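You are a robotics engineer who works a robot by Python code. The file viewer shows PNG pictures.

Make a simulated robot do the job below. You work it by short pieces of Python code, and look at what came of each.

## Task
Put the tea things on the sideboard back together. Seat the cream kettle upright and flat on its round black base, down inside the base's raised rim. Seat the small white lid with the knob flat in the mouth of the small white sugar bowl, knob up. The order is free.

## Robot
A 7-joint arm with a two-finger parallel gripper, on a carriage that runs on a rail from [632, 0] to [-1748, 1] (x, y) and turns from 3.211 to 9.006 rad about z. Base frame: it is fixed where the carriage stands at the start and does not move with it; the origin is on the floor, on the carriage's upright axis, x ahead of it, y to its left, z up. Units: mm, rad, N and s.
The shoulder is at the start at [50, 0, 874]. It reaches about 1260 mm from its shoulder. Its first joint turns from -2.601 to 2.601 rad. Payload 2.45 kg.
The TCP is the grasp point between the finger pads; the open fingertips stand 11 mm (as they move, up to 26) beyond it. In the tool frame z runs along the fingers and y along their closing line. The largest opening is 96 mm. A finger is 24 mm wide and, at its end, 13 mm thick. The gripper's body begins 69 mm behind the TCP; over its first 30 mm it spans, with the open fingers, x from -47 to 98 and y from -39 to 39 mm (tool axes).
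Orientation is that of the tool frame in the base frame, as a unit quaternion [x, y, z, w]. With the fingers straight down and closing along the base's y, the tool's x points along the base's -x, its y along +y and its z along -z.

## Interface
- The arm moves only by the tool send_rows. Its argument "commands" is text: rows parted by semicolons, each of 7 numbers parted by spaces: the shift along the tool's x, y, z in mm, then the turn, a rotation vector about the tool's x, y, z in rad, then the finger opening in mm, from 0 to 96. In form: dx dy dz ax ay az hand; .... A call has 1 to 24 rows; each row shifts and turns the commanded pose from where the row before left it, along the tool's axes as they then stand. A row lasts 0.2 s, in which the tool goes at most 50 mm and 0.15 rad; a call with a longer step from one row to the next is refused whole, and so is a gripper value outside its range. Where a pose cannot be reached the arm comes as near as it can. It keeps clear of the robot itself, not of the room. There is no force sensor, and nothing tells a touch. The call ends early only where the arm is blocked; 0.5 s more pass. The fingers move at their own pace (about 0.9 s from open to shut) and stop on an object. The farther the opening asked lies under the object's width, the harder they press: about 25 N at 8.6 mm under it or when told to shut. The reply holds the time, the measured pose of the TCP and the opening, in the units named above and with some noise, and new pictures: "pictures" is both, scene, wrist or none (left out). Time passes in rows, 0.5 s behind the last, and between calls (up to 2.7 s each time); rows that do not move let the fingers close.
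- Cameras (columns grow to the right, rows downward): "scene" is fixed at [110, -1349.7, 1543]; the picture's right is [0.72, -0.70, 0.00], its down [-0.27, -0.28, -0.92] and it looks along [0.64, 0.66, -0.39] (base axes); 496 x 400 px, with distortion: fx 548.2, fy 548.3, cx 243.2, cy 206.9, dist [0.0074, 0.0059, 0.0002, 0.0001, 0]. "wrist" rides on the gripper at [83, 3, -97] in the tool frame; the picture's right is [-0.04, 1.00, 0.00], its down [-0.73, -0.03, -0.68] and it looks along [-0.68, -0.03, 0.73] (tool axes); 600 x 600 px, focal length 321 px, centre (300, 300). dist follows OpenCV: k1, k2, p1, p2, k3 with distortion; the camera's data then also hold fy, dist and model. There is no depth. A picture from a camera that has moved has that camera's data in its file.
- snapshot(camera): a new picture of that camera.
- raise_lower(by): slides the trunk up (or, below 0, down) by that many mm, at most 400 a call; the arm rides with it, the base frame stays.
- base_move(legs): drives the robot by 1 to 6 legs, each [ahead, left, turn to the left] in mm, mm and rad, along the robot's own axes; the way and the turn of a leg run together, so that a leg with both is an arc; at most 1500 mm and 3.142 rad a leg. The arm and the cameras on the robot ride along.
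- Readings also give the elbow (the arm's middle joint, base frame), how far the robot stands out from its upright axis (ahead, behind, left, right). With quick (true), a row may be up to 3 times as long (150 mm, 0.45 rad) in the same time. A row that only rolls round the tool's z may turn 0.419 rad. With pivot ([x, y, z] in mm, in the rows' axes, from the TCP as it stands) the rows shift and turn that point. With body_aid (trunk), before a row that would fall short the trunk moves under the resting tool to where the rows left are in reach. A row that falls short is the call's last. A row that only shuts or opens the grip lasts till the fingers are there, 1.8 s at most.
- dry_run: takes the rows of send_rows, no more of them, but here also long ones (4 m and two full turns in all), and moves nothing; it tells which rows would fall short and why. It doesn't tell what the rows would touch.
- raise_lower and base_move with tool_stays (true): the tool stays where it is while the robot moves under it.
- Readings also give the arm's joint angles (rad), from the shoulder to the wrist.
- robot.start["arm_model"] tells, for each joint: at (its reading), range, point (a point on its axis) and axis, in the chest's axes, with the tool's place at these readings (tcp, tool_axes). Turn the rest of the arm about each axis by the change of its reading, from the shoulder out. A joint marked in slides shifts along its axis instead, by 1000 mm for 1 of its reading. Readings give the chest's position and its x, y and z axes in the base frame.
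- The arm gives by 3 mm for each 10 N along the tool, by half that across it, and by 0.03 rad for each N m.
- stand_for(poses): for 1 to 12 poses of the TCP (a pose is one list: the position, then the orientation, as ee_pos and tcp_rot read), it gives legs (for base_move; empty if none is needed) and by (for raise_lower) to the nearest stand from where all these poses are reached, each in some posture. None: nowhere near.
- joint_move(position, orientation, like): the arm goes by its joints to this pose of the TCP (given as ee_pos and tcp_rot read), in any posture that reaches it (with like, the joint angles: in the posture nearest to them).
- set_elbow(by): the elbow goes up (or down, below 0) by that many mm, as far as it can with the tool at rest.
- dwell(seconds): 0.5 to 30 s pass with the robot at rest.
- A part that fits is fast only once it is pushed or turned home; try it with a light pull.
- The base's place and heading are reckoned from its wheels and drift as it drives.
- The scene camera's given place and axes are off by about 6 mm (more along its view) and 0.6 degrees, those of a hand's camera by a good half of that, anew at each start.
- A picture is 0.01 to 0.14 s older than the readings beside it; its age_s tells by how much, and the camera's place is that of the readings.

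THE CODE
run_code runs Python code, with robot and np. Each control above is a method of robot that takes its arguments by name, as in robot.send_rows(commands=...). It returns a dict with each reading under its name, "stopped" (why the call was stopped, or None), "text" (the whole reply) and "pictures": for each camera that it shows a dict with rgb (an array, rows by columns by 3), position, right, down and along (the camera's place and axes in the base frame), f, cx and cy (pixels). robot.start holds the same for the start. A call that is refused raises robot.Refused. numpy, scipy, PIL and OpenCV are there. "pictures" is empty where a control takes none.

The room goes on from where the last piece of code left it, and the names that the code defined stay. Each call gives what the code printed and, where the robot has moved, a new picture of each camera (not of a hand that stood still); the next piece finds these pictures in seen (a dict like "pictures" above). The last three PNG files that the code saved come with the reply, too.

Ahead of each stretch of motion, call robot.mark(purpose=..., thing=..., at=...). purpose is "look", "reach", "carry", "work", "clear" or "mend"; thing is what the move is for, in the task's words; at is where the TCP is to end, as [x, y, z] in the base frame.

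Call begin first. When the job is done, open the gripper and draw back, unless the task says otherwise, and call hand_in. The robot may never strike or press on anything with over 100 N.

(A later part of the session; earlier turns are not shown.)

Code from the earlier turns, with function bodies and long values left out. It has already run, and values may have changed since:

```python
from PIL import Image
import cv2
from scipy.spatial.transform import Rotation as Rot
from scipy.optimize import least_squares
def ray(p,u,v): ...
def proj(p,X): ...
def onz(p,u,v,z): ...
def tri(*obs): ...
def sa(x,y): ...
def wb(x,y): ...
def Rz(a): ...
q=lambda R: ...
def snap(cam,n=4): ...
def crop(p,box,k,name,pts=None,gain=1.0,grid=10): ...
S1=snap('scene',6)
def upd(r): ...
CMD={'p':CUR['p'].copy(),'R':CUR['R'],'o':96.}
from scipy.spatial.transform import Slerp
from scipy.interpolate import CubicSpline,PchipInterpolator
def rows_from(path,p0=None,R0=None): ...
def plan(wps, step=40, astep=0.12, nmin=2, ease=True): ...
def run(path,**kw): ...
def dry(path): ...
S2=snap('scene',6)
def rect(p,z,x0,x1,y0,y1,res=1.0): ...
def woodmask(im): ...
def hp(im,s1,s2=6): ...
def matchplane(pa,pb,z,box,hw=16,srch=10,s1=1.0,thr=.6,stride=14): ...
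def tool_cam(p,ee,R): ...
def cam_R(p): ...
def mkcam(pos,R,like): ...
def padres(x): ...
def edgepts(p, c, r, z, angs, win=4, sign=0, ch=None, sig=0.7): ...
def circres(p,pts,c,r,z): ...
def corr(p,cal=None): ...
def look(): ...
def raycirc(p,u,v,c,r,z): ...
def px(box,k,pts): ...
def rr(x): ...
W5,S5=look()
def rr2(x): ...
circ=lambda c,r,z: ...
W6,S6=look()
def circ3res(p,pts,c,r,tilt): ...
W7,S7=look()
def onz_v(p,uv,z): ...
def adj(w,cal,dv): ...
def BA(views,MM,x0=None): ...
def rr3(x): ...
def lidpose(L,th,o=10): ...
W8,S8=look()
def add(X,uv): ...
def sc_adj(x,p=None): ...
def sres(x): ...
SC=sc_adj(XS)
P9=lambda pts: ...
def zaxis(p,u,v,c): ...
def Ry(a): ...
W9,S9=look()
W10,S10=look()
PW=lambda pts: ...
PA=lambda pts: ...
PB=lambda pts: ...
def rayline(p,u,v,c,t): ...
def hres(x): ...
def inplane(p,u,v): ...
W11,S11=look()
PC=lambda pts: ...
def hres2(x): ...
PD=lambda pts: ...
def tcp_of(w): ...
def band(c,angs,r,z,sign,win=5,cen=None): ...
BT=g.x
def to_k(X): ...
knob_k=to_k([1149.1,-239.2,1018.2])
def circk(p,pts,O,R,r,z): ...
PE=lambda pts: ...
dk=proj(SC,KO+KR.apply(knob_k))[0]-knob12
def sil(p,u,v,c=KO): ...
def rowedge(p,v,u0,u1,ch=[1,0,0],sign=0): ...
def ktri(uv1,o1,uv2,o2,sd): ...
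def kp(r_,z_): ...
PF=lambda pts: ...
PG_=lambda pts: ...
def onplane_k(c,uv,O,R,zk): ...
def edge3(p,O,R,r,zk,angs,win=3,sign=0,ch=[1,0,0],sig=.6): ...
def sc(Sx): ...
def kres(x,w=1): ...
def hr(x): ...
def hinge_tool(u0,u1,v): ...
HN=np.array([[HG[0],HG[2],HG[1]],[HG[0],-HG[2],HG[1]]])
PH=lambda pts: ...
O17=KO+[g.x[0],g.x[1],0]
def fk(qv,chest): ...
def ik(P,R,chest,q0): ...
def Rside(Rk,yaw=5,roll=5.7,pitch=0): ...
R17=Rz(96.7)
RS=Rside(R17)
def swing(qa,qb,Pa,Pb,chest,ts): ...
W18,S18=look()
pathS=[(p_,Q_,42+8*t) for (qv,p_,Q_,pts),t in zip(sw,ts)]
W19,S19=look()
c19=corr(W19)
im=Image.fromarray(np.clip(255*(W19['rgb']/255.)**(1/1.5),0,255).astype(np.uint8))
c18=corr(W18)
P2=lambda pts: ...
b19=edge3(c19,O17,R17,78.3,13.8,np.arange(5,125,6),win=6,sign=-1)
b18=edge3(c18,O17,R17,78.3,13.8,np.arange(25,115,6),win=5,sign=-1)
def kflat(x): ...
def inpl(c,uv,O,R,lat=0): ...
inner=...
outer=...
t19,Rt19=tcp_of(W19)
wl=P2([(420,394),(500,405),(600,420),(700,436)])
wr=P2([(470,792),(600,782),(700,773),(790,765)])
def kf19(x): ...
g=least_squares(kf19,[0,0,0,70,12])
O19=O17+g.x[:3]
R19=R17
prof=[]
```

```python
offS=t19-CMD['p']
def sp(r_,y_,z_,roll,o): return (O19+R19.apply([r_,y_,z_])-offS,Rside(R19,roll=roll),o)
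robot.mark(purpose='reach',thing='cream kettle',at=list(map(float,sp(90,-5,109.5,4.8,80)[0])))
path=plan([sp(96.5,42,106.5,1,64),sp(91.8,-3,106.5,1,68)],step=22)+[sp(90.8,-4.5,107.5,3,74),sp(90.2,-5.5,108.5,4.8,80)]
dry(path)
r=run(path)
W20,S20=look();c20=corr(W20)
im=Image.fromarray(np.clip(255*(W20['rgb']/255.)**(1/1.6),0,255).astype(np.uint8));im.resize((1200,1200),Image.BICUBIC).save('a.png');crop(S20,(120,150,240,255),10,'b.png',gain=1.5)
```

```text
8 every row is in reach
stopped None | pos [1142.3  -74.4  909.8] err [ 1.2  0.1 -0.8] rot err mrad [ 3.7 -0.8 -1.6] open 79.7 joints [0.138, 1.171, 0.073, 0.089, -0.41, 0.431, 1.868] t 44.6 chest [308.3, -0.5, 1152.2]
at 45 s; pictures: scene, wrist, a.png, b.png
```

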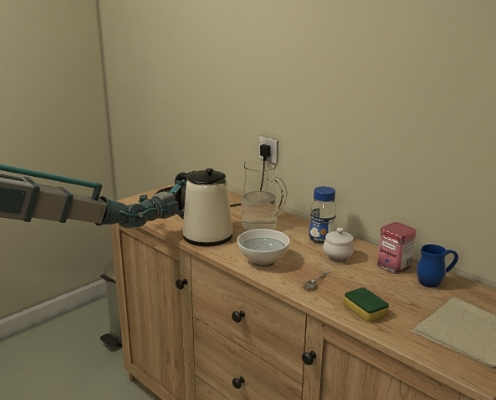

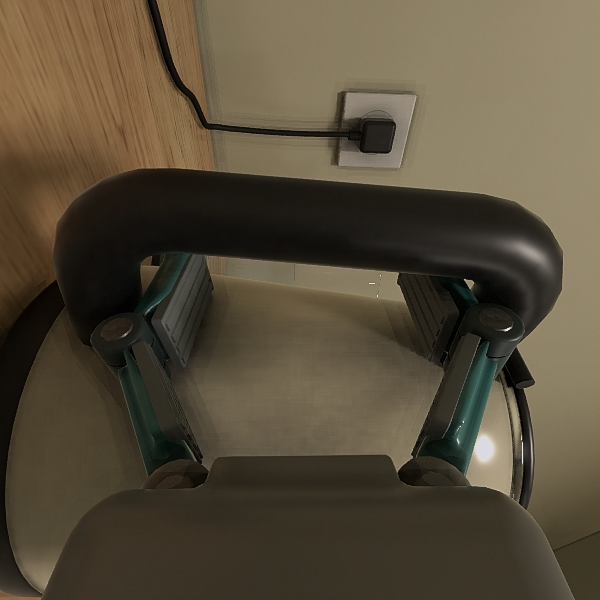

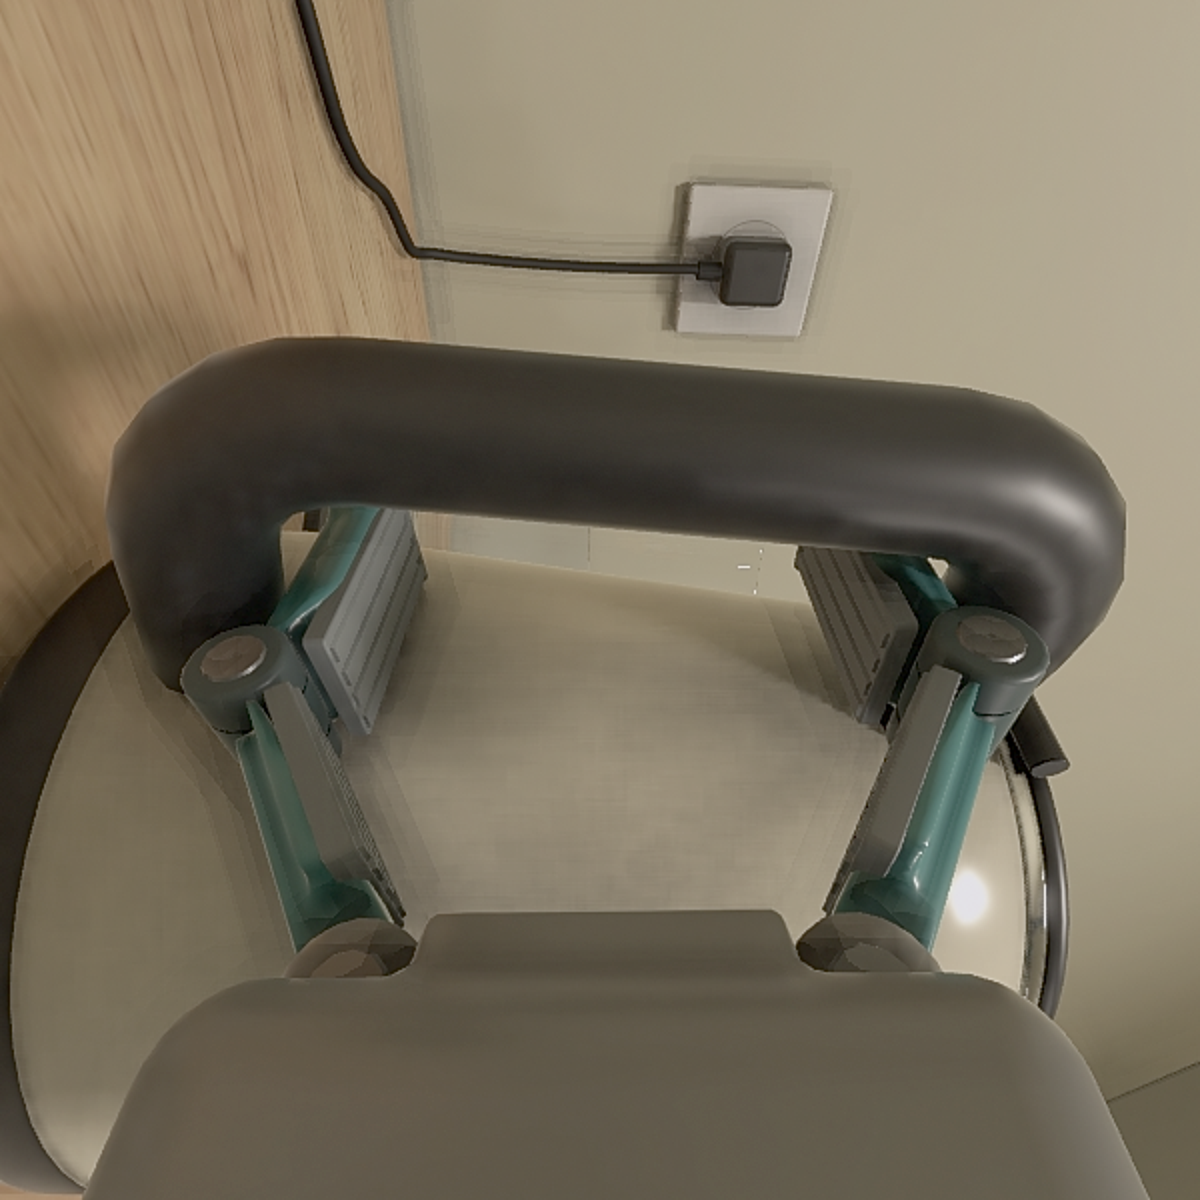

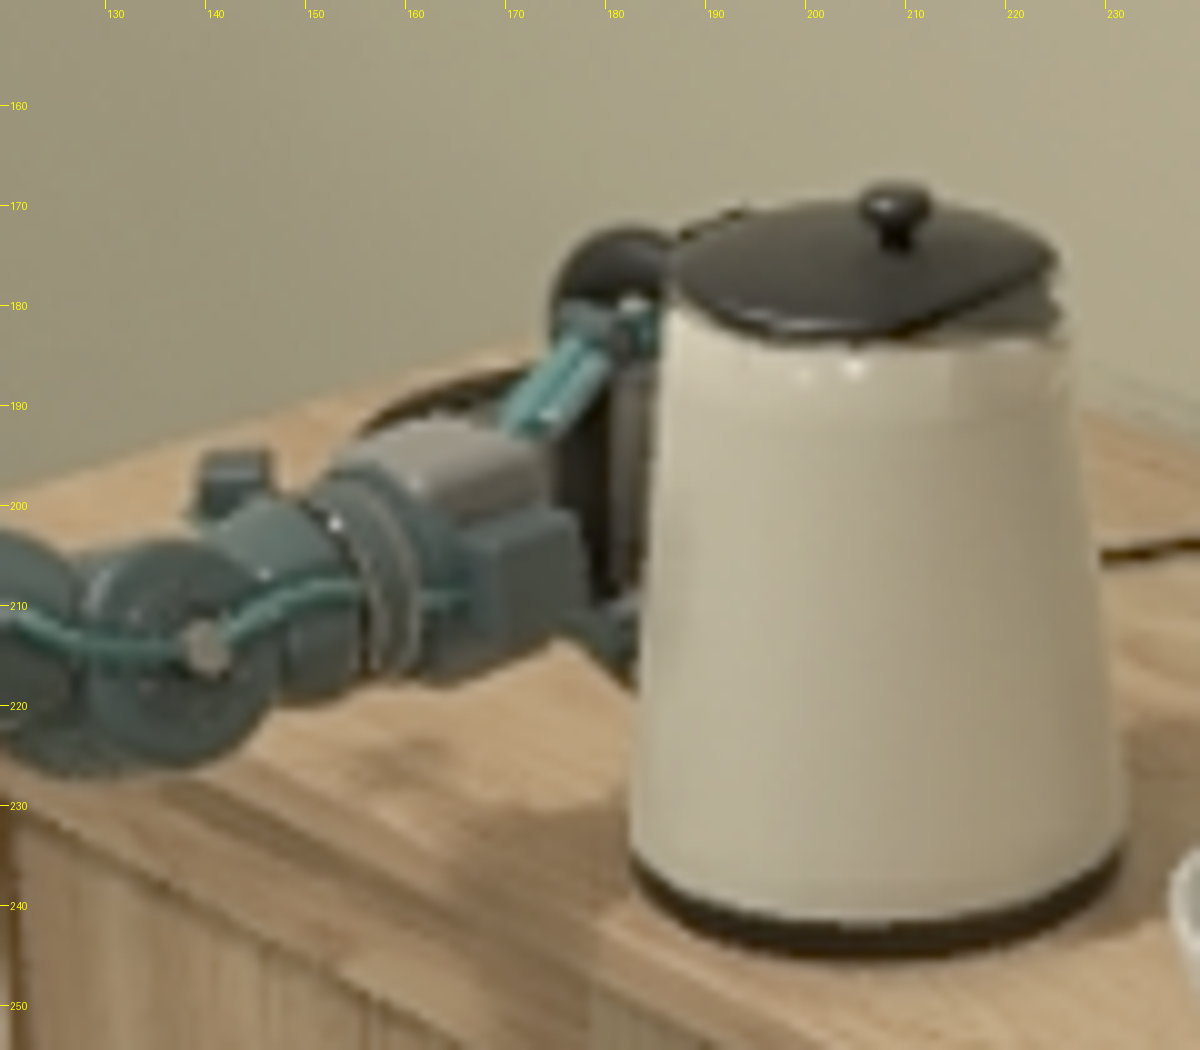

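```python
robot.mark(purpose='carry',thing='cream kettle',at=[1275,226,925])
p0=CMD['p'].copy();RC=CMD['R']
path=[(p0+d,RC,80) for d in ([0,.3,3],[0,1,9],[0,2,18],[0,3,26],[0,4,30])]
r=run(path)
W21,S21=look();c21=corr(W21)
im=Image.fromarray(np.clip(255*(W21['rgb']/255.)**(1/1.6),0,255).astype(np.uint8));im.resize((1200,1200),Image.BICUBIC).save('a.png');crop(S21,(120,150,240,255),10,'b.png',gain=1.5)
```

```text
stopped None | pos [1143.   -69.6  936.8] err [ 1.9  0.9 -3.8] rot err mrad [31.7  3.6 -1.8] open 79.3 joints [0.129, 1.213, 0.068, 0.084, -0.435, 0.387, 1.923] t 46.0 chest [307.7, 0.3, 1152.1]
at 46 s; pictures: scene, wrist, a.png, b.png
```

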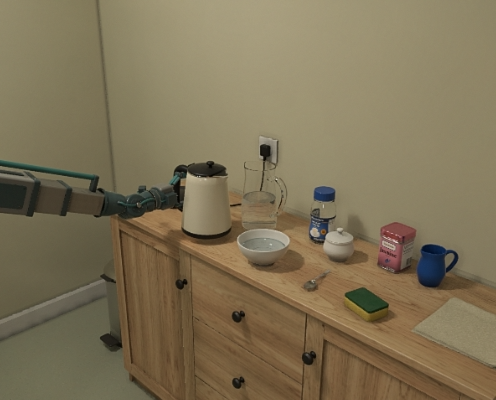

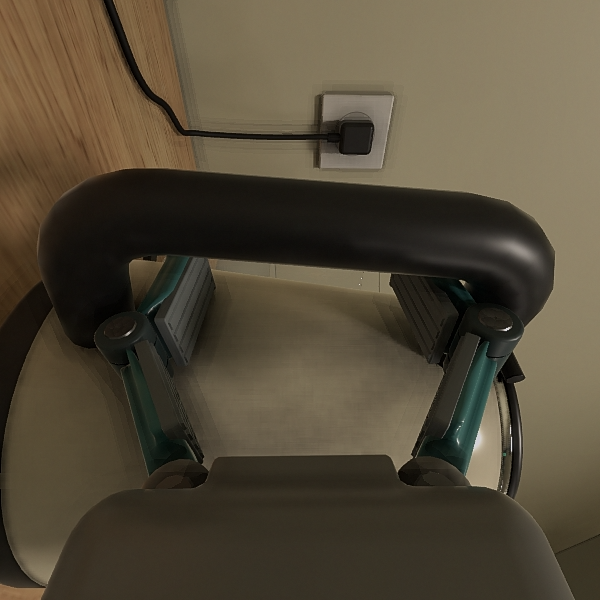

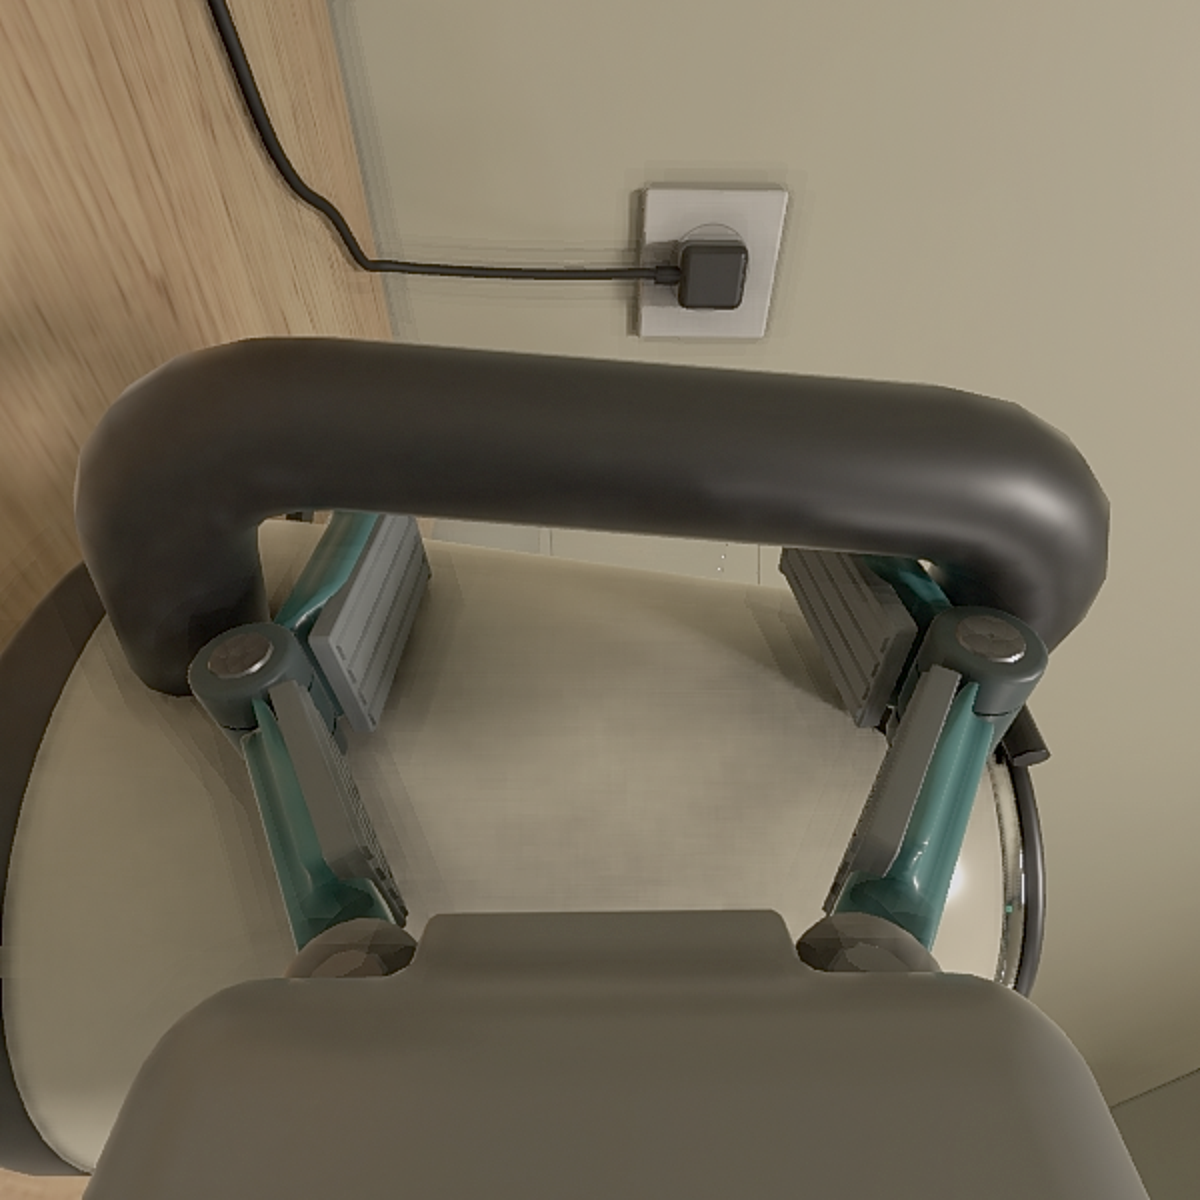

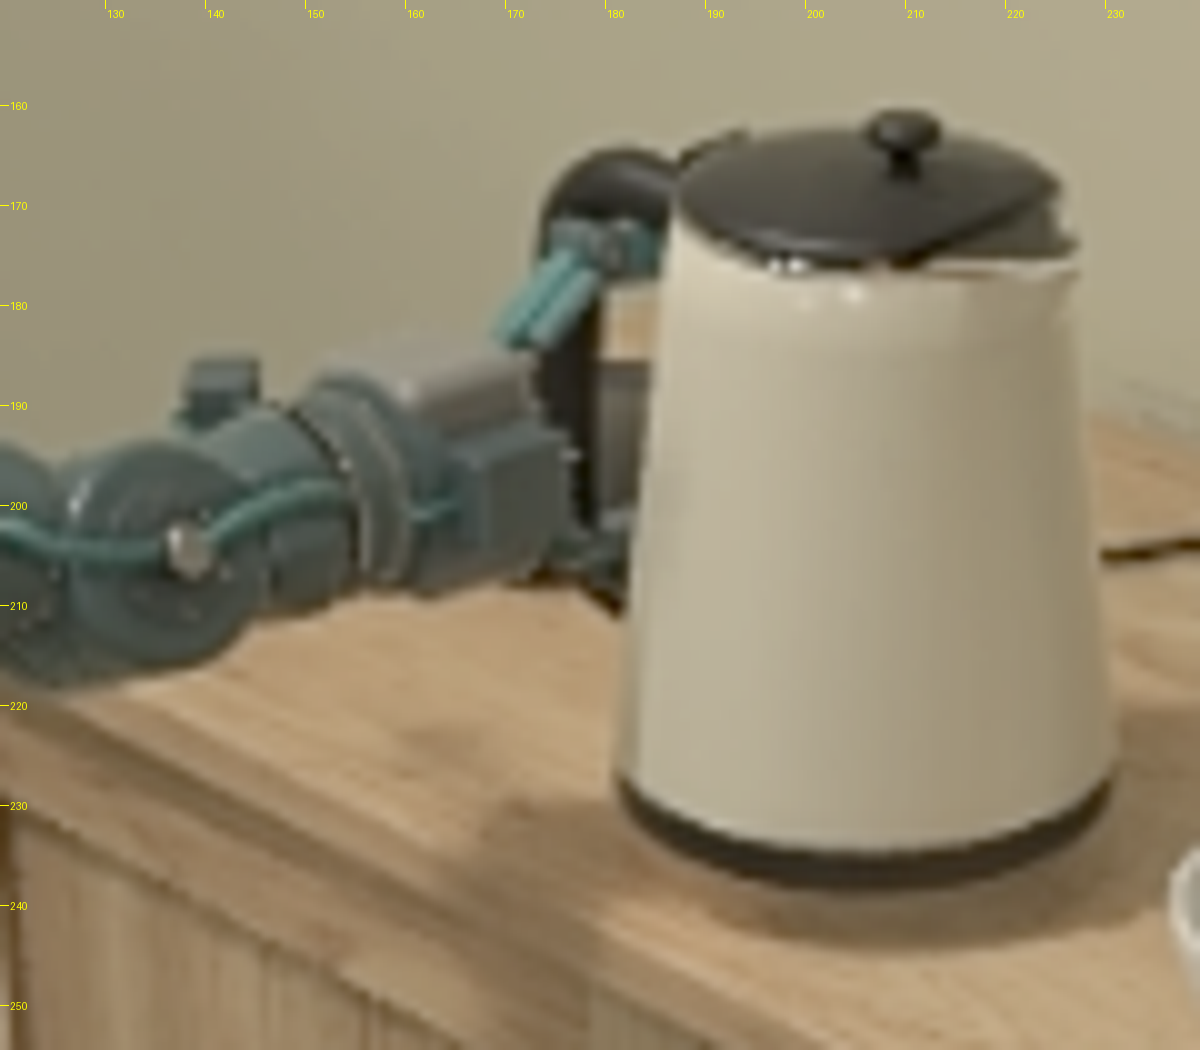

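```python
from scipy.ndimage import map_coordinates
HP=np.array([(76,33.5),(84.3,35),(101.5,39.5),(114,44.2),(122.2,52.3),(126.8,66.5),(126,90),(124.4,117),(122.9,141.5),(121.2,156.2),(115.3,167.3),(104.4,175.5),(92.9,177.3),(76.3,176.7),(60,176)])
tt=np.r_[0,np.cumsum(np.linalg.norm(np.diff(HP,axis=0),axis=1))];HS=PchipInterpolator(tt,HP)
def model_edges(p,O,R,cam):
    # returns image points, outward normals, sign, tag for silhouettes of the kettle model
    C=R.inv().apply(p['position']-O);E=[]
    def add(X,T,Nout,sign,tag):
        u=proj(p,O+R.apply(X))[0];t=proj(p,O+R.apply(X+.5*T))[0]-u;n=np.array([t[1],-t[0]]);n/=np.linalg.norm(n)
        if n@(proj(p,O+R.apply(X+.5*Nout))[0]-u)<0:n=-n
        E.append((u,n,sign,tag))
    for a in np.radians(cam['band']): add(np.array([78.3*np.cos(a),78.3*np.sin(a),13.8]),np.array([-np.sin(a),np.cos(a),0]),np.array([0,0,-1.]),-1,'band')
    for sd,ss in cam['handle']:
        for s_ in ss:
            c=HS(s_);d=HS(s_+.5)-c;X=np.array([c[0],0,c[1]]);T=np.array([d[0],0,d[1]]);T/=np.linalg.norm(T)
            n=np.cross(T,X-C);n/=np.linalg.norm(n);n*=np.sign(n@np.array([T[2],0,-T[0]]))*sd
            v=(C-X)-((C-X)@T)*T;D=np.linalg.norm(v);k=11.8/D;m=n*np.sqrt(1-k*k)+v/D*k
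            add(X+11.8*m,T,m,1,'handle')
    for sd,zs in cam['wall']:
        for z in zs:
            r_=70.3-.11*(z-100);az=np.arctan2(C[1],C[0]);a=az+sd*np.arccos((r_-.11*(C[2]-z))/np.hypot(C[0],C[1]));m=np.array([np.cos(a),np.sin(a),0])
            add(m*r_+[0,0,z],np.array([0,0,1.])-.11*m,m,0,'wall')
    return E
def measure(p,E,win,sig=.7,ch=[.3,.3,.4]):
    g_=cv2.GaussianBlur(p['rgb'].astype(np.float32)@np.array(ch,np.float32),(0,0),sig);out=[]
    for u,n,sign,tag in E:
        ss=np.arange(-win,win+.01,.05);q_=u+ss[:,None]*n
        d=np.gradient(map_coordinates(g_,[q_[:,1],q_[:,0]],order=3,prefilter=False,mode='nearest'));k=np.argmax(np.abs(d) if sign==0 else sign*d)
        out.append(q_[k] if 0<k<len(ss)-1 and 1<q_[k,0]<g_.shape[1]-2 and 1<q_[k,1]<g_.shape[0]-2 else [np.nan,np.nan])
    return np.array(out)
WC=dict(band=np.r_[np.arange(18,50,5),np.arange(85,125,6)],handle=[(1,[25,35,45,55,70,90,110,130,150,165,175,185]),(-1,[20,30,90,105,120])],wall=[])
SCc=dict(band=np.arange(75,195,8),handle=[],wall=[(1,[30,50,70,90]),(-1,[120,135,150])])
def eres(p,O,R,cam,pts):
    E=model_edges(p,O,R,cam);return np.array([(q_-u)@n for (u,n,_,_),q_ in zip(E,pts)])
pw20=measure(c20,model_edges(c20,O19,R19,WC),12);ps20=measure(sc(S20),model_edges(SC,O19,R19,SCc),2.5,.5)
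hin20=P2([(1048,768)])[0]
def r20(x):
    O=O19+x[:3];R=Rz(x[3])*R19
    return np.nan_to_num(np.r_[eres(c20,O,R,WC,pw20),proj(c20,O+R.apply(HN[0]))[0]-hin20,x[3]*3])
g=least_squares(r20,np.zeros(4),loss='soft_l1');print(g.x,np.round(g.fun,1))
O20=O19+g.x[:3];R20=Rz(g.x[3])*R19
bw=eres(c20,O20,R20,WC,pw20);bs=eres(SC,O20,R20,SCc,ps20);print(np.round(bs,1));bh=proj(c20,O20+R20.apply(HN[0]))[0]-hin20
def knob_scene(Sx,guess):
    u,v=np.round(guess).astype(int);T=S20['rgb'][166:175,203:216].astype(np.float32).mean(2);I=Sx['rgb'][v-9:v+10,u-11:u+12].astype(np.float32).mean(2)
    T=cv2.resize(T,None,fx=10,fy=10,interpolation=cv2.INTER_CUBIC);I=cv2.resize(I,None,fx=10,fy=10,interpolation=cv2.INTER_CUBIC)
    c=cv2.matchTemplate(I,T,cv2.TM_CCOEFF_NORMED);k,l=np.unravel_index(c.argmax(),c.shape);return np.array([u-11+l/10+6,v-9+k/10+4]),c.max()
bk=proj(SC,O20+R20.apply(knob_k))[0]-[209,170]
def fitk(c,Sx,O0,R0,hin,ws=1.5,cam=WC,scam=SCc,verbose=True):
    O,R=O0,R0
    for win in (16,6):
        pw=measure(c,model_edges(c,O,R,cam),win);ps=measure(sc(Sx),model_edges(SC,O,R,scam),2.5,.5);kn,_=knob_scene(Sx,proj(SC,O+R.apply(knob_k))[0])
        def res(x):
            O_=O+x[:3];R_=Rot.from_rotvec(x[3:]/100)*R
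            return np.nan_to_num(np.r_[eres(c,O_,R_,cam,pw)-bw,2*(proj(c,O_+R_.apply(HN[0]))[0]-hin-bh),ws*(eres(SC,O_,R_,scam,ps)-bs),2*ws*(proj(SC,O_+R_.apply(knob_k))[0]-bk-kn)])
        g=least_squares(res,np.zeros(6),loss='soft_l1');O=O+g.x[:3];R=Rot.from_rotvec(g.x[3:]/100)*R
    if verbose: print(np.round(g.fun,1));print('O',O,'axis tilt x,y (mrad)',R.apply([0,0,1])[:2]*1000,'yaw',np.degrees(np.arctan2(*R.apply([1,0,0])[[1,0]])).round(1))
    return O,R,pw,ps
O21,R21,pw,ps=fitk(c21,S21,O20+[0,8,20],Rot.from_rotvec([.03,0,0])*R20,P2([(1031,759)])[0])
crop(W21,(0,120,600,600),2,'a.png',gain=1.6,pts=pw[~np.isnan(pw[:,0])],grid=0)
t21,Rt21=tcp_of(W21);print('O20',O20,'TCP in kettle',R21.inv().apply(t21-O21),R20.inv().apply(tcp_of(W20)[0]-O20))
```

```text
[ 0.1 -0.3  0.9 -0.2] [ 1.2  1.4  1.2  1.3  1.3  1.9  1.9 -1.4  8.2 -3.7 10.3  4.7 -2.   1.5 -2.6 -2.8 -5.7 -6.2 -2.1 -2.1 -1.2 -0.3  1.8  8.8  0.  10.3  1.4  0.6 -1.2
 -0.8  0.1  0.7 -2.3 -0.7]
[ 0.2  0.5  0.4  0.4  0.2  0.4  0.2  0.3  0.3  0.5  0.3  0.5  0.6  0.4  0.5 -0.1 -0.7 -0.8 -0.8 -0.5 -0.7 -0.5]
[  0.3   0.    0.2   0.2   0.   -5.1   0.    0.   -1.9   0.9 -13.   -0.3   2.7   1.2   0.2  -1.3   0.    0.6   0.   -0.3  -0.3  -0.3  -0.3   0.
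   0.    0.   -0.7  -0.3  -0.1   0.1  -0.4  -0.1   0.1  -0.2  -0.5  -0.2  -0.1   0.   -0.1   0.1  -0.    0.1  -0.2   0.1  -0.3  -0.6  -0.   -0.2
  -0.3   0.    1.4  -0.   -0.2   0.4  -0.1   0.6   0.5]
O [1147.8 -156.5  824.6] axis tilt x,y (mrad) [ 14.1 -29.1] yaw 98.8
O20 [1145.4 -165.   803.4] TCP in kettle [ 89.8  -6.1 110.7] [ 90.9  -5.9 107.8]
at 46 s; pictures: a.png
```

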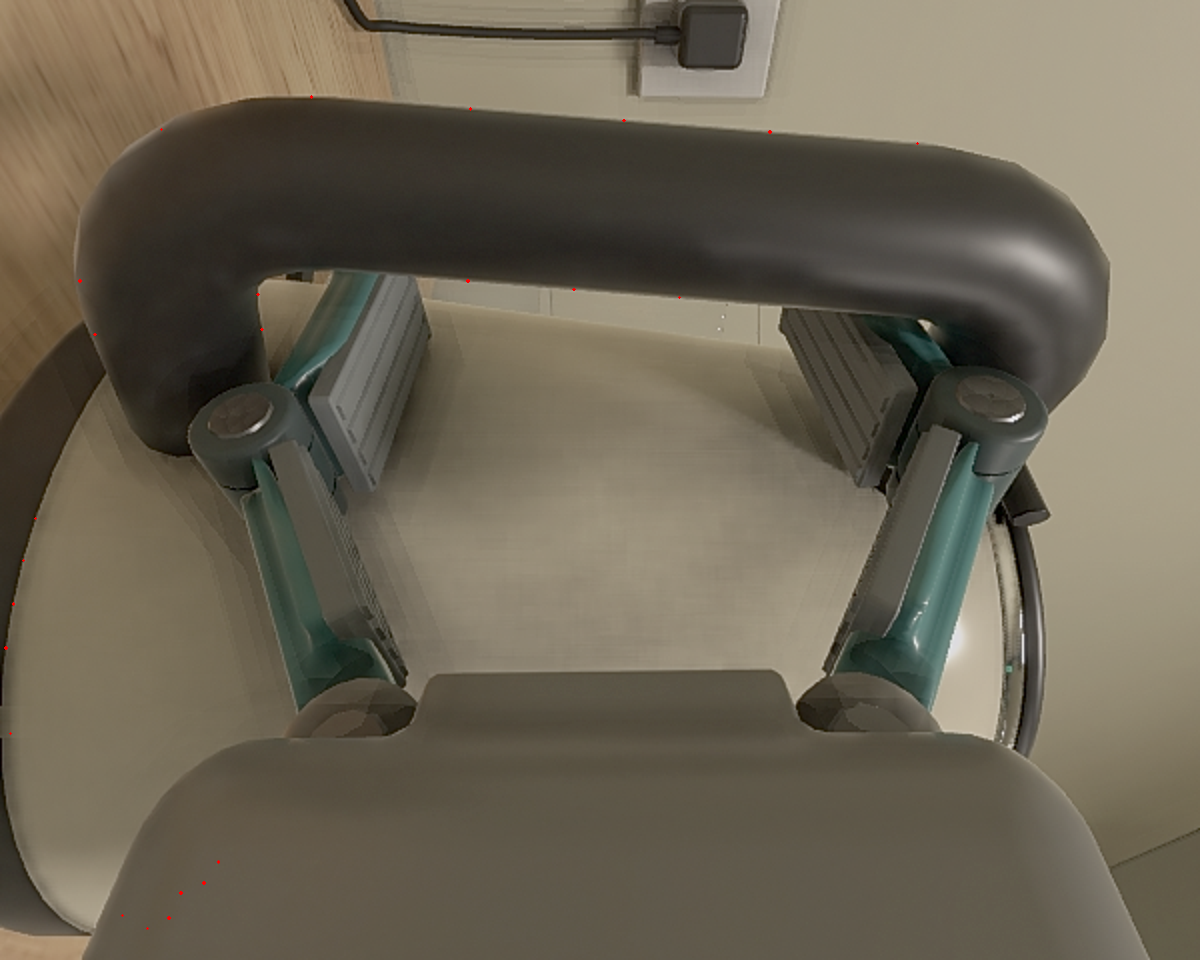

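```python
WC=dict(band=np.r_[np.arange(-8,50,5)],handle=[(1,[25,35,45,55,70,90,110,130,150,165,175,185]),(-1,[20,30,90,105,120])],wall=[])
pw20=measure(c20,model_edges(c20,O20,R20,WC),10);bw=eres(c20,O20,R20,WC,pw20);print(np.round(bw,1))
O21,R21,pw,ps=fitk(c21,S21,O21,R21,P2([(1031,759)])[0])
SB=dict(SC);SB['rgb']=np.mean([x['rgb'] for x in (S1,S2,S5,S6,S7,S8,S9,S10,S11)],0).round().astype(np.uint8)
crop(SB,(148,178,208,214),20,'a.png',gain=2.0,grid=5)
crop(W21,(0,120,600,600),2,'b.png',gain=1.6,pts=pw[~np.isnan(pw[:,0])],grid=0)
for u in (170,178,184): print(u,np.round(SB['rgb'][182:211,u].mean(1)).astype(int).tolist())
print(np.round(SB['rgb'][196,150:166].mean(1)).astype(int).tolist())
```

```text
[-9.8  1.1  1.1  1.1  1.2  1.1  1.3  1.3  1.2  1.6  1.8  2.3 -2.6 -2.8 -5.9 -5.6 -1.8 -1.9 -1.3 -0.4  1.9  9.1  nan  nan  1.4  0.6 -1.1 -0.3  0. ]
Traceback (most recent call last):
  File "code60", line 4, in <module>
    O21,R21,pw,ps=fitk(c21,S21,O21,R21,P2([(1031,759)])[0])
                  ~~~~^^^^^^^^^^^^^^^^^^^^^^^^^^^^^^^^^^^^^
  File "code59", line 55, in fitk
    g=least_squares(res,np.zeros(6),loss='soft_l1');O=O+g.x[:3];R=Rot.from_rotvec(g.x[3:]/100)*R
  File "code59", line 54, in res
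    return np.nan_to_num(np.r_[eres(c,O_,R_,cam,pw)-bw,2*(proj(c,O_+R_.apply(HN[0]))[0]-hin-bh),ws*(eres(SC,O_,R_,scam,ps)-bs),2*ws*(proj(SC,O_+R_.apply(knob_k))[0]-bk-kn)])
                               ~~~~~~~~~~~~~~~~~~~~^~~
ValueError: operands could not be broadcast together with shapes (31,) (29,)
at 46 s; pictures: none, as the robot has not moved
```

```python
bw[0]=np.nan
O21,R21,pw,ps=fitk(c21,S21,O21,R21,P2([(1031,759)])[0],cam=WC)
SB=dict(SC);SB['rgb']=np.mean([x['rgb'] for x in (S1,S2,S5,S6,S7,S8,S9,S10,S11)],0).round().astype(np.uint8)
crop(SB,(148,178,208,214),20,'a.png',gain=2.0,grid=5)
for u in (170,178,184): print(u,np.round(SB['rgb'][182:211,u].mean(1)).astype(int).tolist())
print(np.round(SB['rgb'][196,150:166].mean(1)).astype(int).tolist())
```

```text
[ 0.   0.2  0.3  0.2  0.4  0.5  0.3  0.4  0.4  0.  -4.5  0.   0.2 -1.6  0.  -0.4 -0.4 -0.6 -0.2 -0.3 -0.3  0.   0.   0.  -0.5  0.1 -0.2 -0.3 -0.4
 -0.3  0.2 -0.  -0.5 -0.1  0.   0.1 -0.1  0.2  0.   0.1 -0.1  0.1 -0.3 -0.6  0.  -0.2 -0.6 -0.2  1.1 -0.2 -0.1  0.4 -0.   0.5  0.5]
O [1148.6 -156.5  824.5] axis tilt x,y (mrad) [ 10.6 -27.9] yaw 99.1
170 [111, 110, 114, 122, 123, 29, 22, 25, 48, 50, 47, 44, 42, 40, 39, 37, 36, 34, 33, 32, 30, 32, 20, 19, 16, 15, 49, 102, 108]
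178 [118, 120, 122, 116, 35, 35, 40, 52, 56, 52, 49, 46, 43, 41, 39, 38, 36, 34, 33, 32, 31, 31, 22, 21, 18, 14, 33, 86, 103]
184 [110, 111, 115, 113, 48, 50, 45, 51, 56, 51, 49, 46, 43, 40, 39, 37, 36, 34, 33, 31, 31, 28, 21, 20, 18, 18, 55, 97, 103]
[117, 118, 113, 115, 89, 47, 45, 36, 33, 40, 38, 36, 37, 37, 37, 38]
at 46 s; pictures: a.png
```

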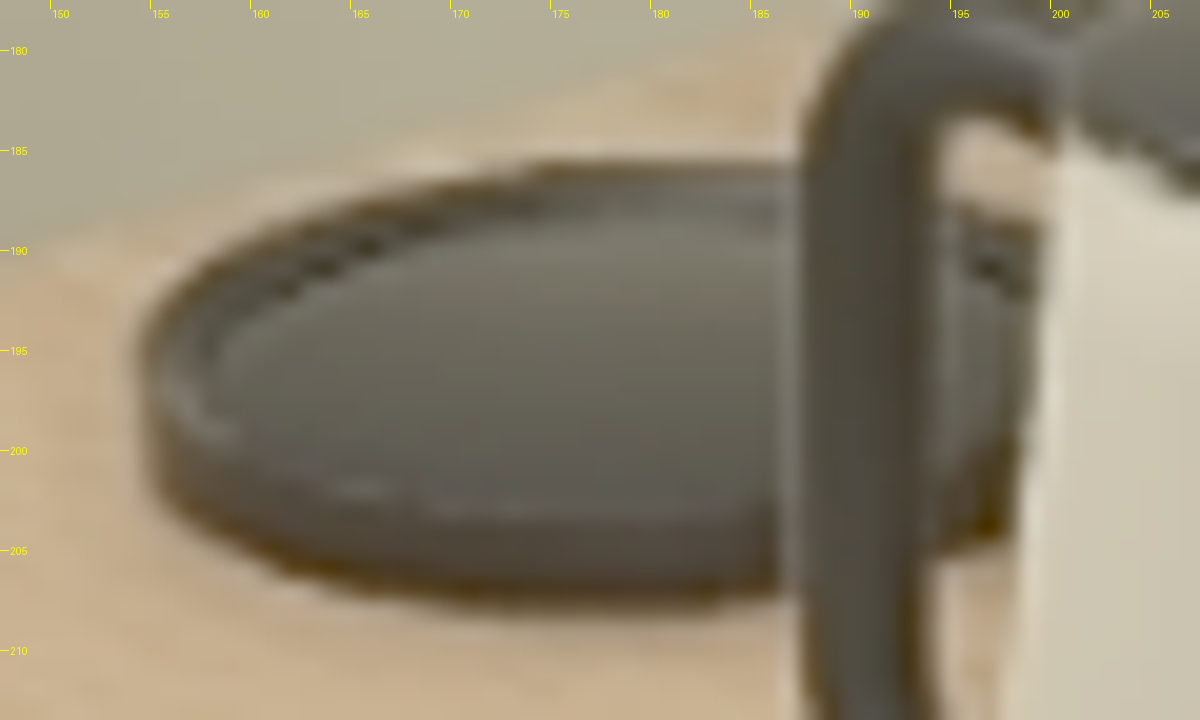

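```python
I3=Rot.identity();ZB=802.0
B0=np.array([1276,135,ZB])
far=edge3(SB,B0,I3,88,18,np.r_[np.arange(45,140,5),np.arange(0,12,4)],win=2.5,sign=1,sig=.4)
near=edge3(SB,B0,I3,88,0,np.r_[np.arange(165,245,5),np.arange(276,286,4)],win=2.5,sign=1,sig=.4)
ntop=[(170,203.4),(178,203.5),(184,203.1),(165,202.5)]
flo=[(170,189.4),(178,188.4),(184,188.4),(158.6,195.5),(163,191.8)]
def br(x):
    O=np.r_[x[:2],ZB];return np.r_[circk(SC,far,O,I3,x[2],x[3]),circk(SC,near,O,I3,x[2],0),.5*circk(SC,ntop,O,I3,x[2],x[3]),.5*circk(SC,flo,O,I3,x[4],x[5])]
g=least_squares(br,[1276,135,88,18,80,10],loss='soft_l1');print(g.x,np.round(g.fun,1));BF=g.x
# the same fit on the kettle's foot in the scene, as a check of the frame
e20=edge3(sc(S20),O20,R20,78.3,0,np.arange(70,200,6),win=2.5,sign=1,sig=.4)
g=least_squares(lambda x:circk(SC,e20,np.r_[x[:2],ZB],I3,x[2],0),[1145,-165,78],loss='soft_l1');print(g.x,O20)
crop(SB,(148,178,208,214),20,'a.png',gain=2.0,grid=5,pts=np.vstack([far,near]))
```

```text
[1274.3  131.1   89.3   19.3   74.6   13.5] [ 0.3  0.4  1.6  2.7  1.1 -1.4 -0.3  0.2 -0.7  0.2 -0.2  0.6 -0.2 -0.2 -0.2 -0.2  0.  -0.  -0.1 -0.6 -0.1 -0.7 -0.  -0.2 -0.9 -0.8 -0.3 -0.4  0.6
 -0.3 -1.6  1.3  0.8  0.3 -0.3  0.1  0.5  0.8 -0.  -0.1 -9.3  1.5  0.5  0.4  1.   0.1  0.   0.   0.1 -0.3]
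[1144.  -167.9   76.2] [1145.4 -165.   803.4]
at 46 s; pictures: a.png
```

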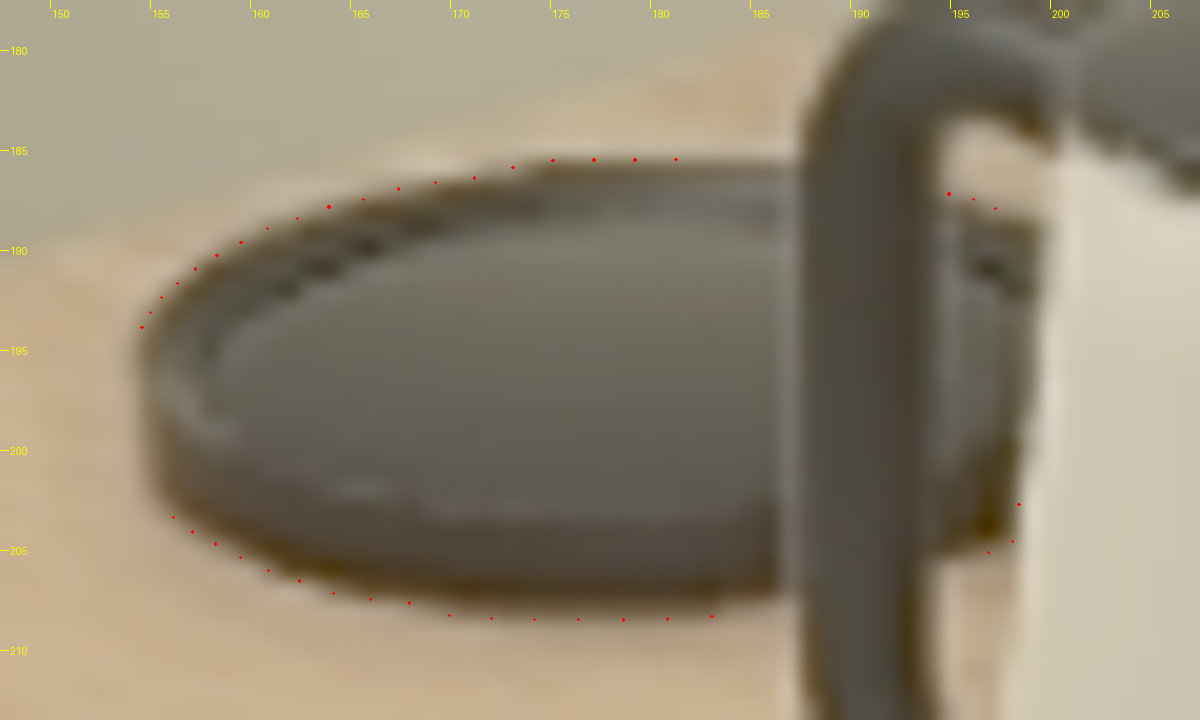

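```python
def kcmd(Onew,Rnew,Ocur,Rcur,pc,Rc):
    D=Rnew*Rcur.inv();return np.array(Onew)+D.apply(pc-Ocur),D*Rc
def yaw_of(R): return np.degrees(np.arctan2(*R.apply([1,0,0])[[1,0]]))
Rlev=Rz(yaw_of(R21));pc,Rc=CMD['p'].copy(),CMD['R']
wps=[kcmd(o_,Rlev,O21,R21,pc,Rc)+(80,) for o_ in ([1160,-122,838],[1215,5,843],[1275.5,133.5,835])]
W_=[(pc,Rc,80)]+wps
d_=np.r_[0,np.cumsum([np.linalg.norm(b[0]-a[0]) for a,b in zip(W_[:-1],W_[1:])])]
Pp=PchipInterpolator(d_,np.array([w[0] for w in W_]));SL=Slerp(d_,Rot.concatenate([w[1] for w in W_]))
n=18;u=np.arange(1,n+1)/n;u=np.minimum((1-np.cos(np.pi*u))/2*d_[-1],d_[-1])
path=[(Pp(x),SL(x),80) for x in u];dry(path)
robot.mark(purpose='carry',thing='cream kettle',at=list(map(float,wps[-1][0]-[0,0,22])))
r=run(path)
W22,S22=look();c22=corr(W22)
im=Image.fromarray(np.clip(255*(W22['rgb']/255.)**(1/1.9),0,255).astype(np.uint8));im.resize((1200,1200),Image.BICUBIC).save('a.png');crop(S22,(110,115,220,220),11,'b.png',gain=1.7)
```

```text
18 every row is in reach
stopped None | pos [1269.1  222.4  945.9] err [ 2.3 -0.3 -2.7] rot err mrad [29.8  0.1  3.1] open 78.7 joints [-0.305, 1.292, 0.141, 0.155, 0.77, 0.394, 0.756] t 49.9 chest [307.9, 0.7, 1152.1]
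at 50 s; pictures: scene, wrist, a.png, b.png
```

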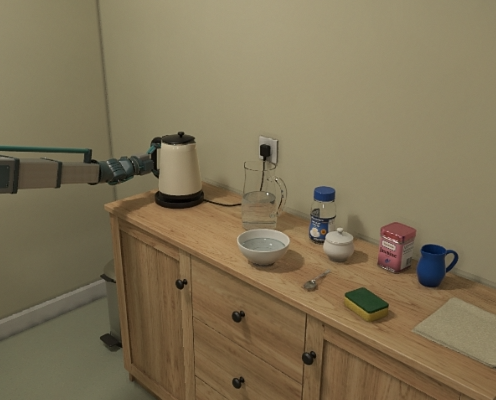

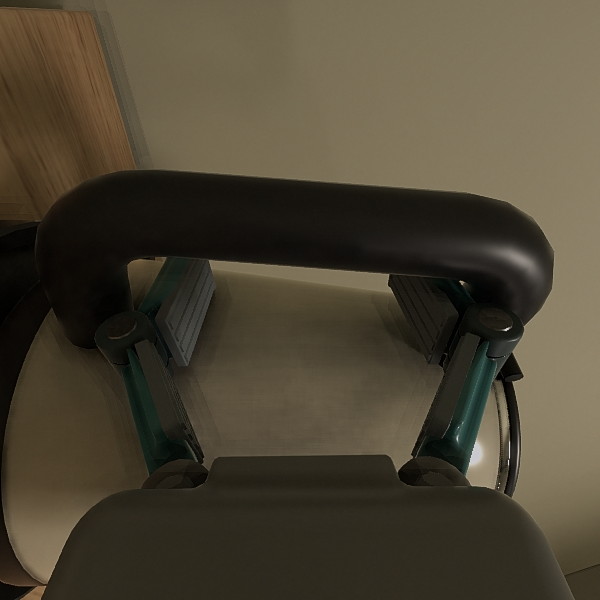

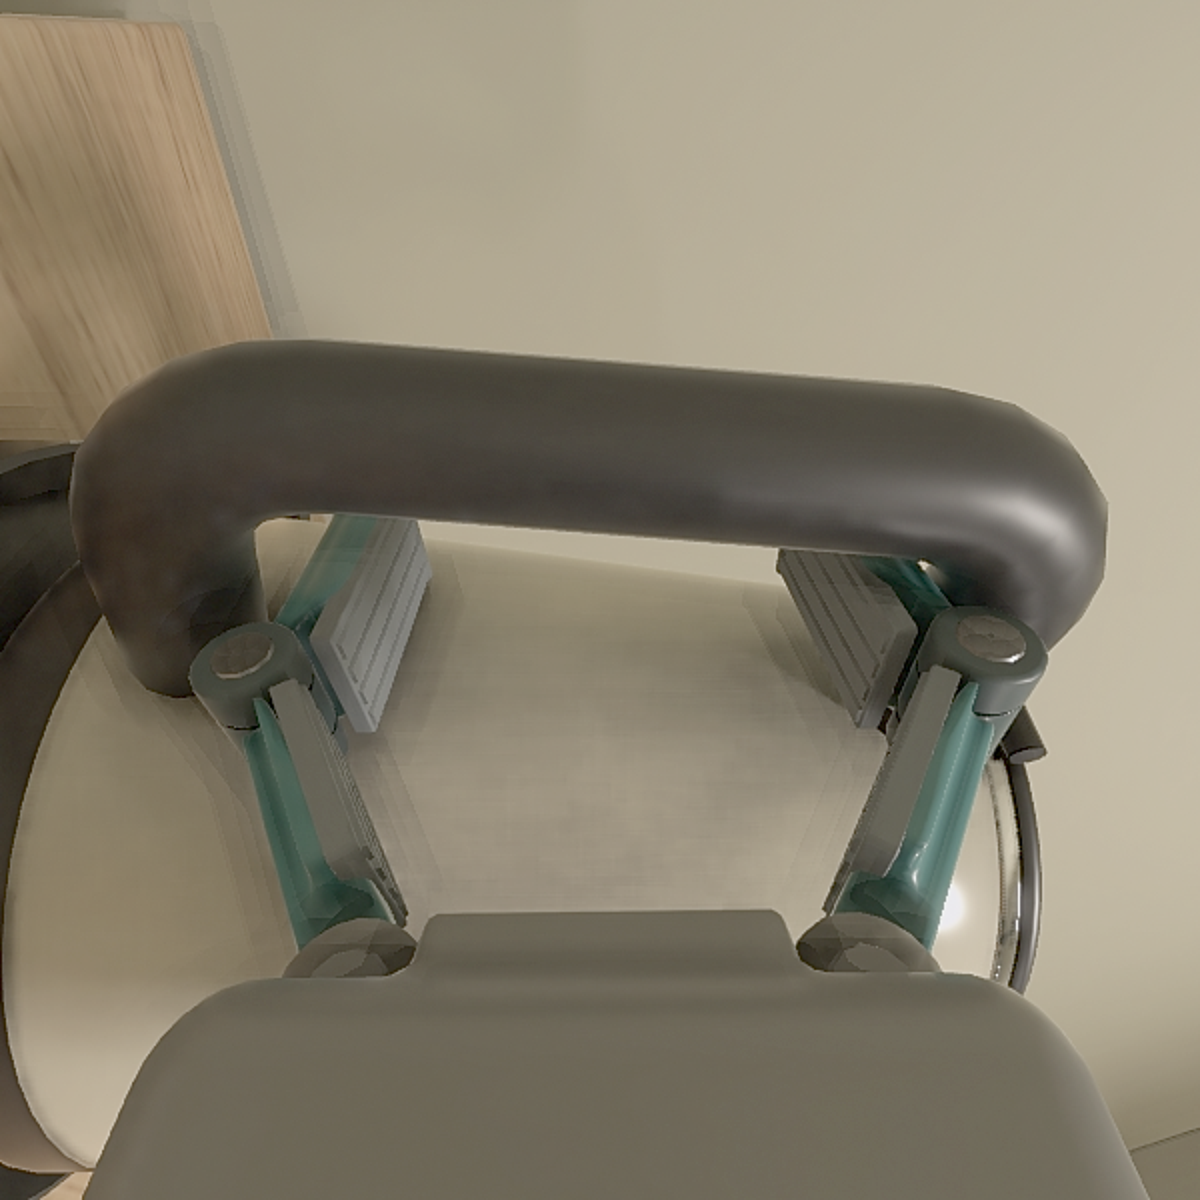

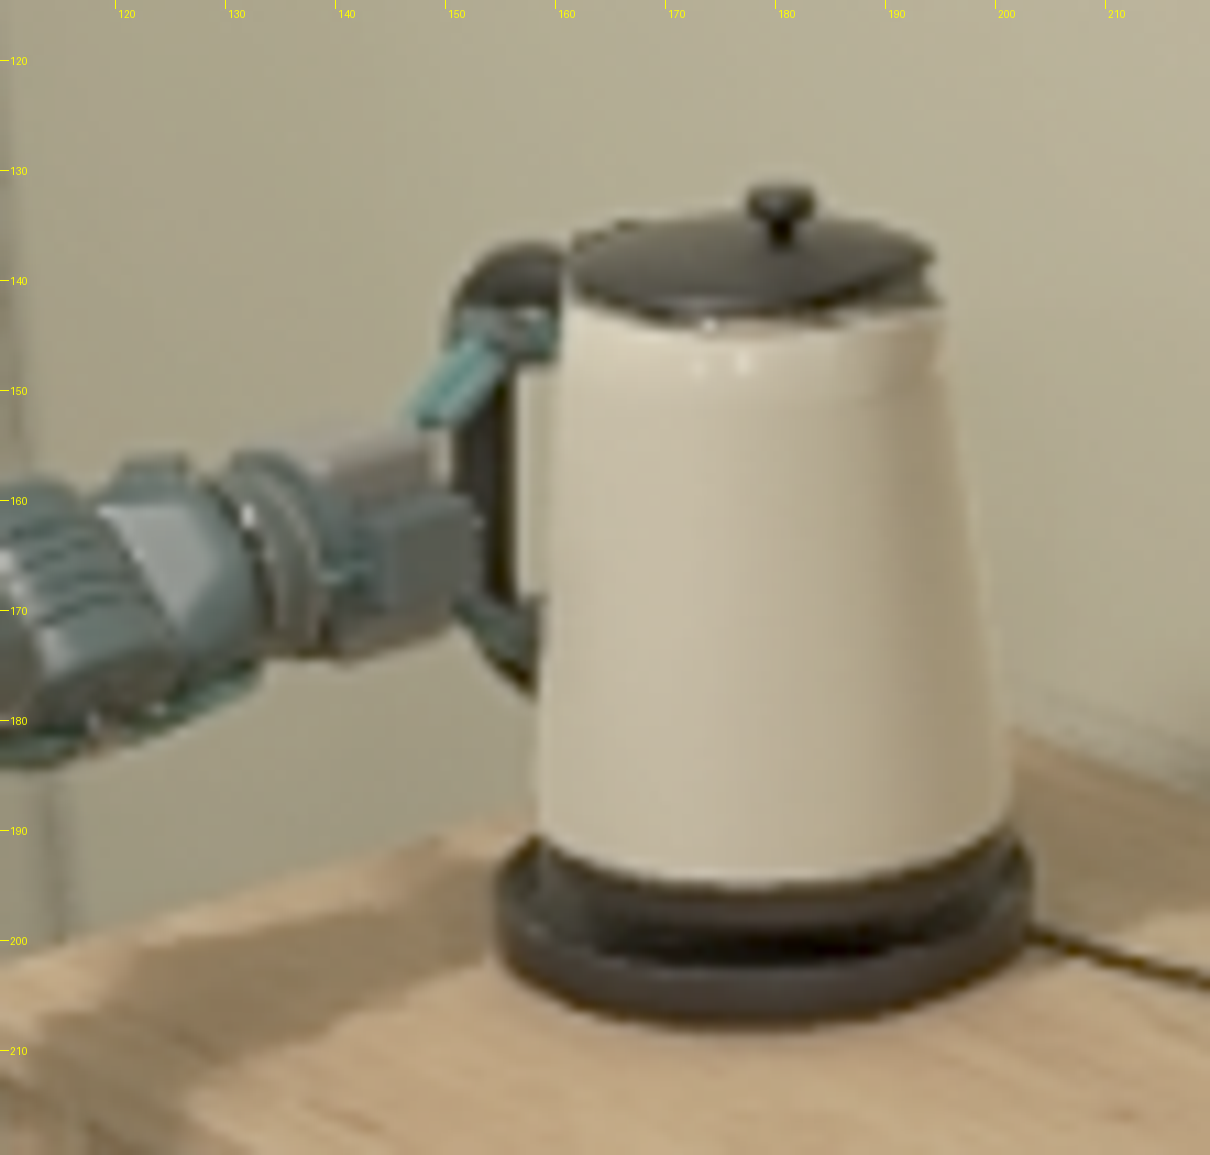

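```python
crop(W22,(0,200,70,340),8,'a.png',gain=2.6);crop(W22,(0,520,80,600),12,'b.png',gain=2.2);crop(S22,(148,178,210,214),20,'c.png',gain=2.2,grid=5)
O22,R22,pw,ps=fitk(c22,S22,np.array([1275.5,133.5,835]),Rlev,P2([(1027,756)])[0],cam=WC)
t22,Rt22=tcp_of(W22)
D=Rt22*Rt21.inv();print('if fixed in hand',t22+D.apply(O21-t21),(D*R21).apply([0,0,1])[:2]*1000)
O22w,R22w,pw,ps=fitk(c22,S22,O22,R22,P2([(1027,756)])[0],cam=WC,ws=.3)
```

```text
[ 0.   0.3  0.1 -0.  -0.1  0.2  0.1  0.1 -0.1 -0.4  0.  -0.1  0.3 -0.9  0.   0.2 -0.6 -0.3 -0.1  0.3 -0.1  0.   0.   0.  -0.4 -0.2 -0.  -0.2 -0.1
 -1.   0.2  0.2 -0.   0.3  0.3  0.7  0.1  0.7  0.5  0.4  0.5  0.8  0.6  0.6  1.1  0.9  1.1  0.  -0.1  0.2  4.1  0.   0.  -1.4 -2.7]
O [1277.5  133.4  835.6] axis tilt x,y (mrad) [4.4 1.6] yaw 99.8
if fixed in hand [1277.5  133.3  836.1] [-3.   3.3]
[ 0.   0.4  0.1  0.   0.   0.3  0.1  0.1  0.  -0.3  0.  -0.   0.1 -1.1  0.   0.2 -0.5 -0.3 -0.2  0.1 -0.3  0.   0.   0.  -0.4 -0.1 -0.1 -0.2 -0.1
 -0.4  0.2  0.1  0.   0.1  0.   0.2  0.   0.1  0.1  0.1  0.1  0.2  0.1  0.1  0.2  0.2  0.2  0.  -0.   0.   0.8  0.   0.  -0.3 -0.6]
O [1277.5  133.3  835.7] axis tilt x,y (mrad) [4.  2.6] yaw 99.8
at 50 s; pictures: a.png, b.png, c.png
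```

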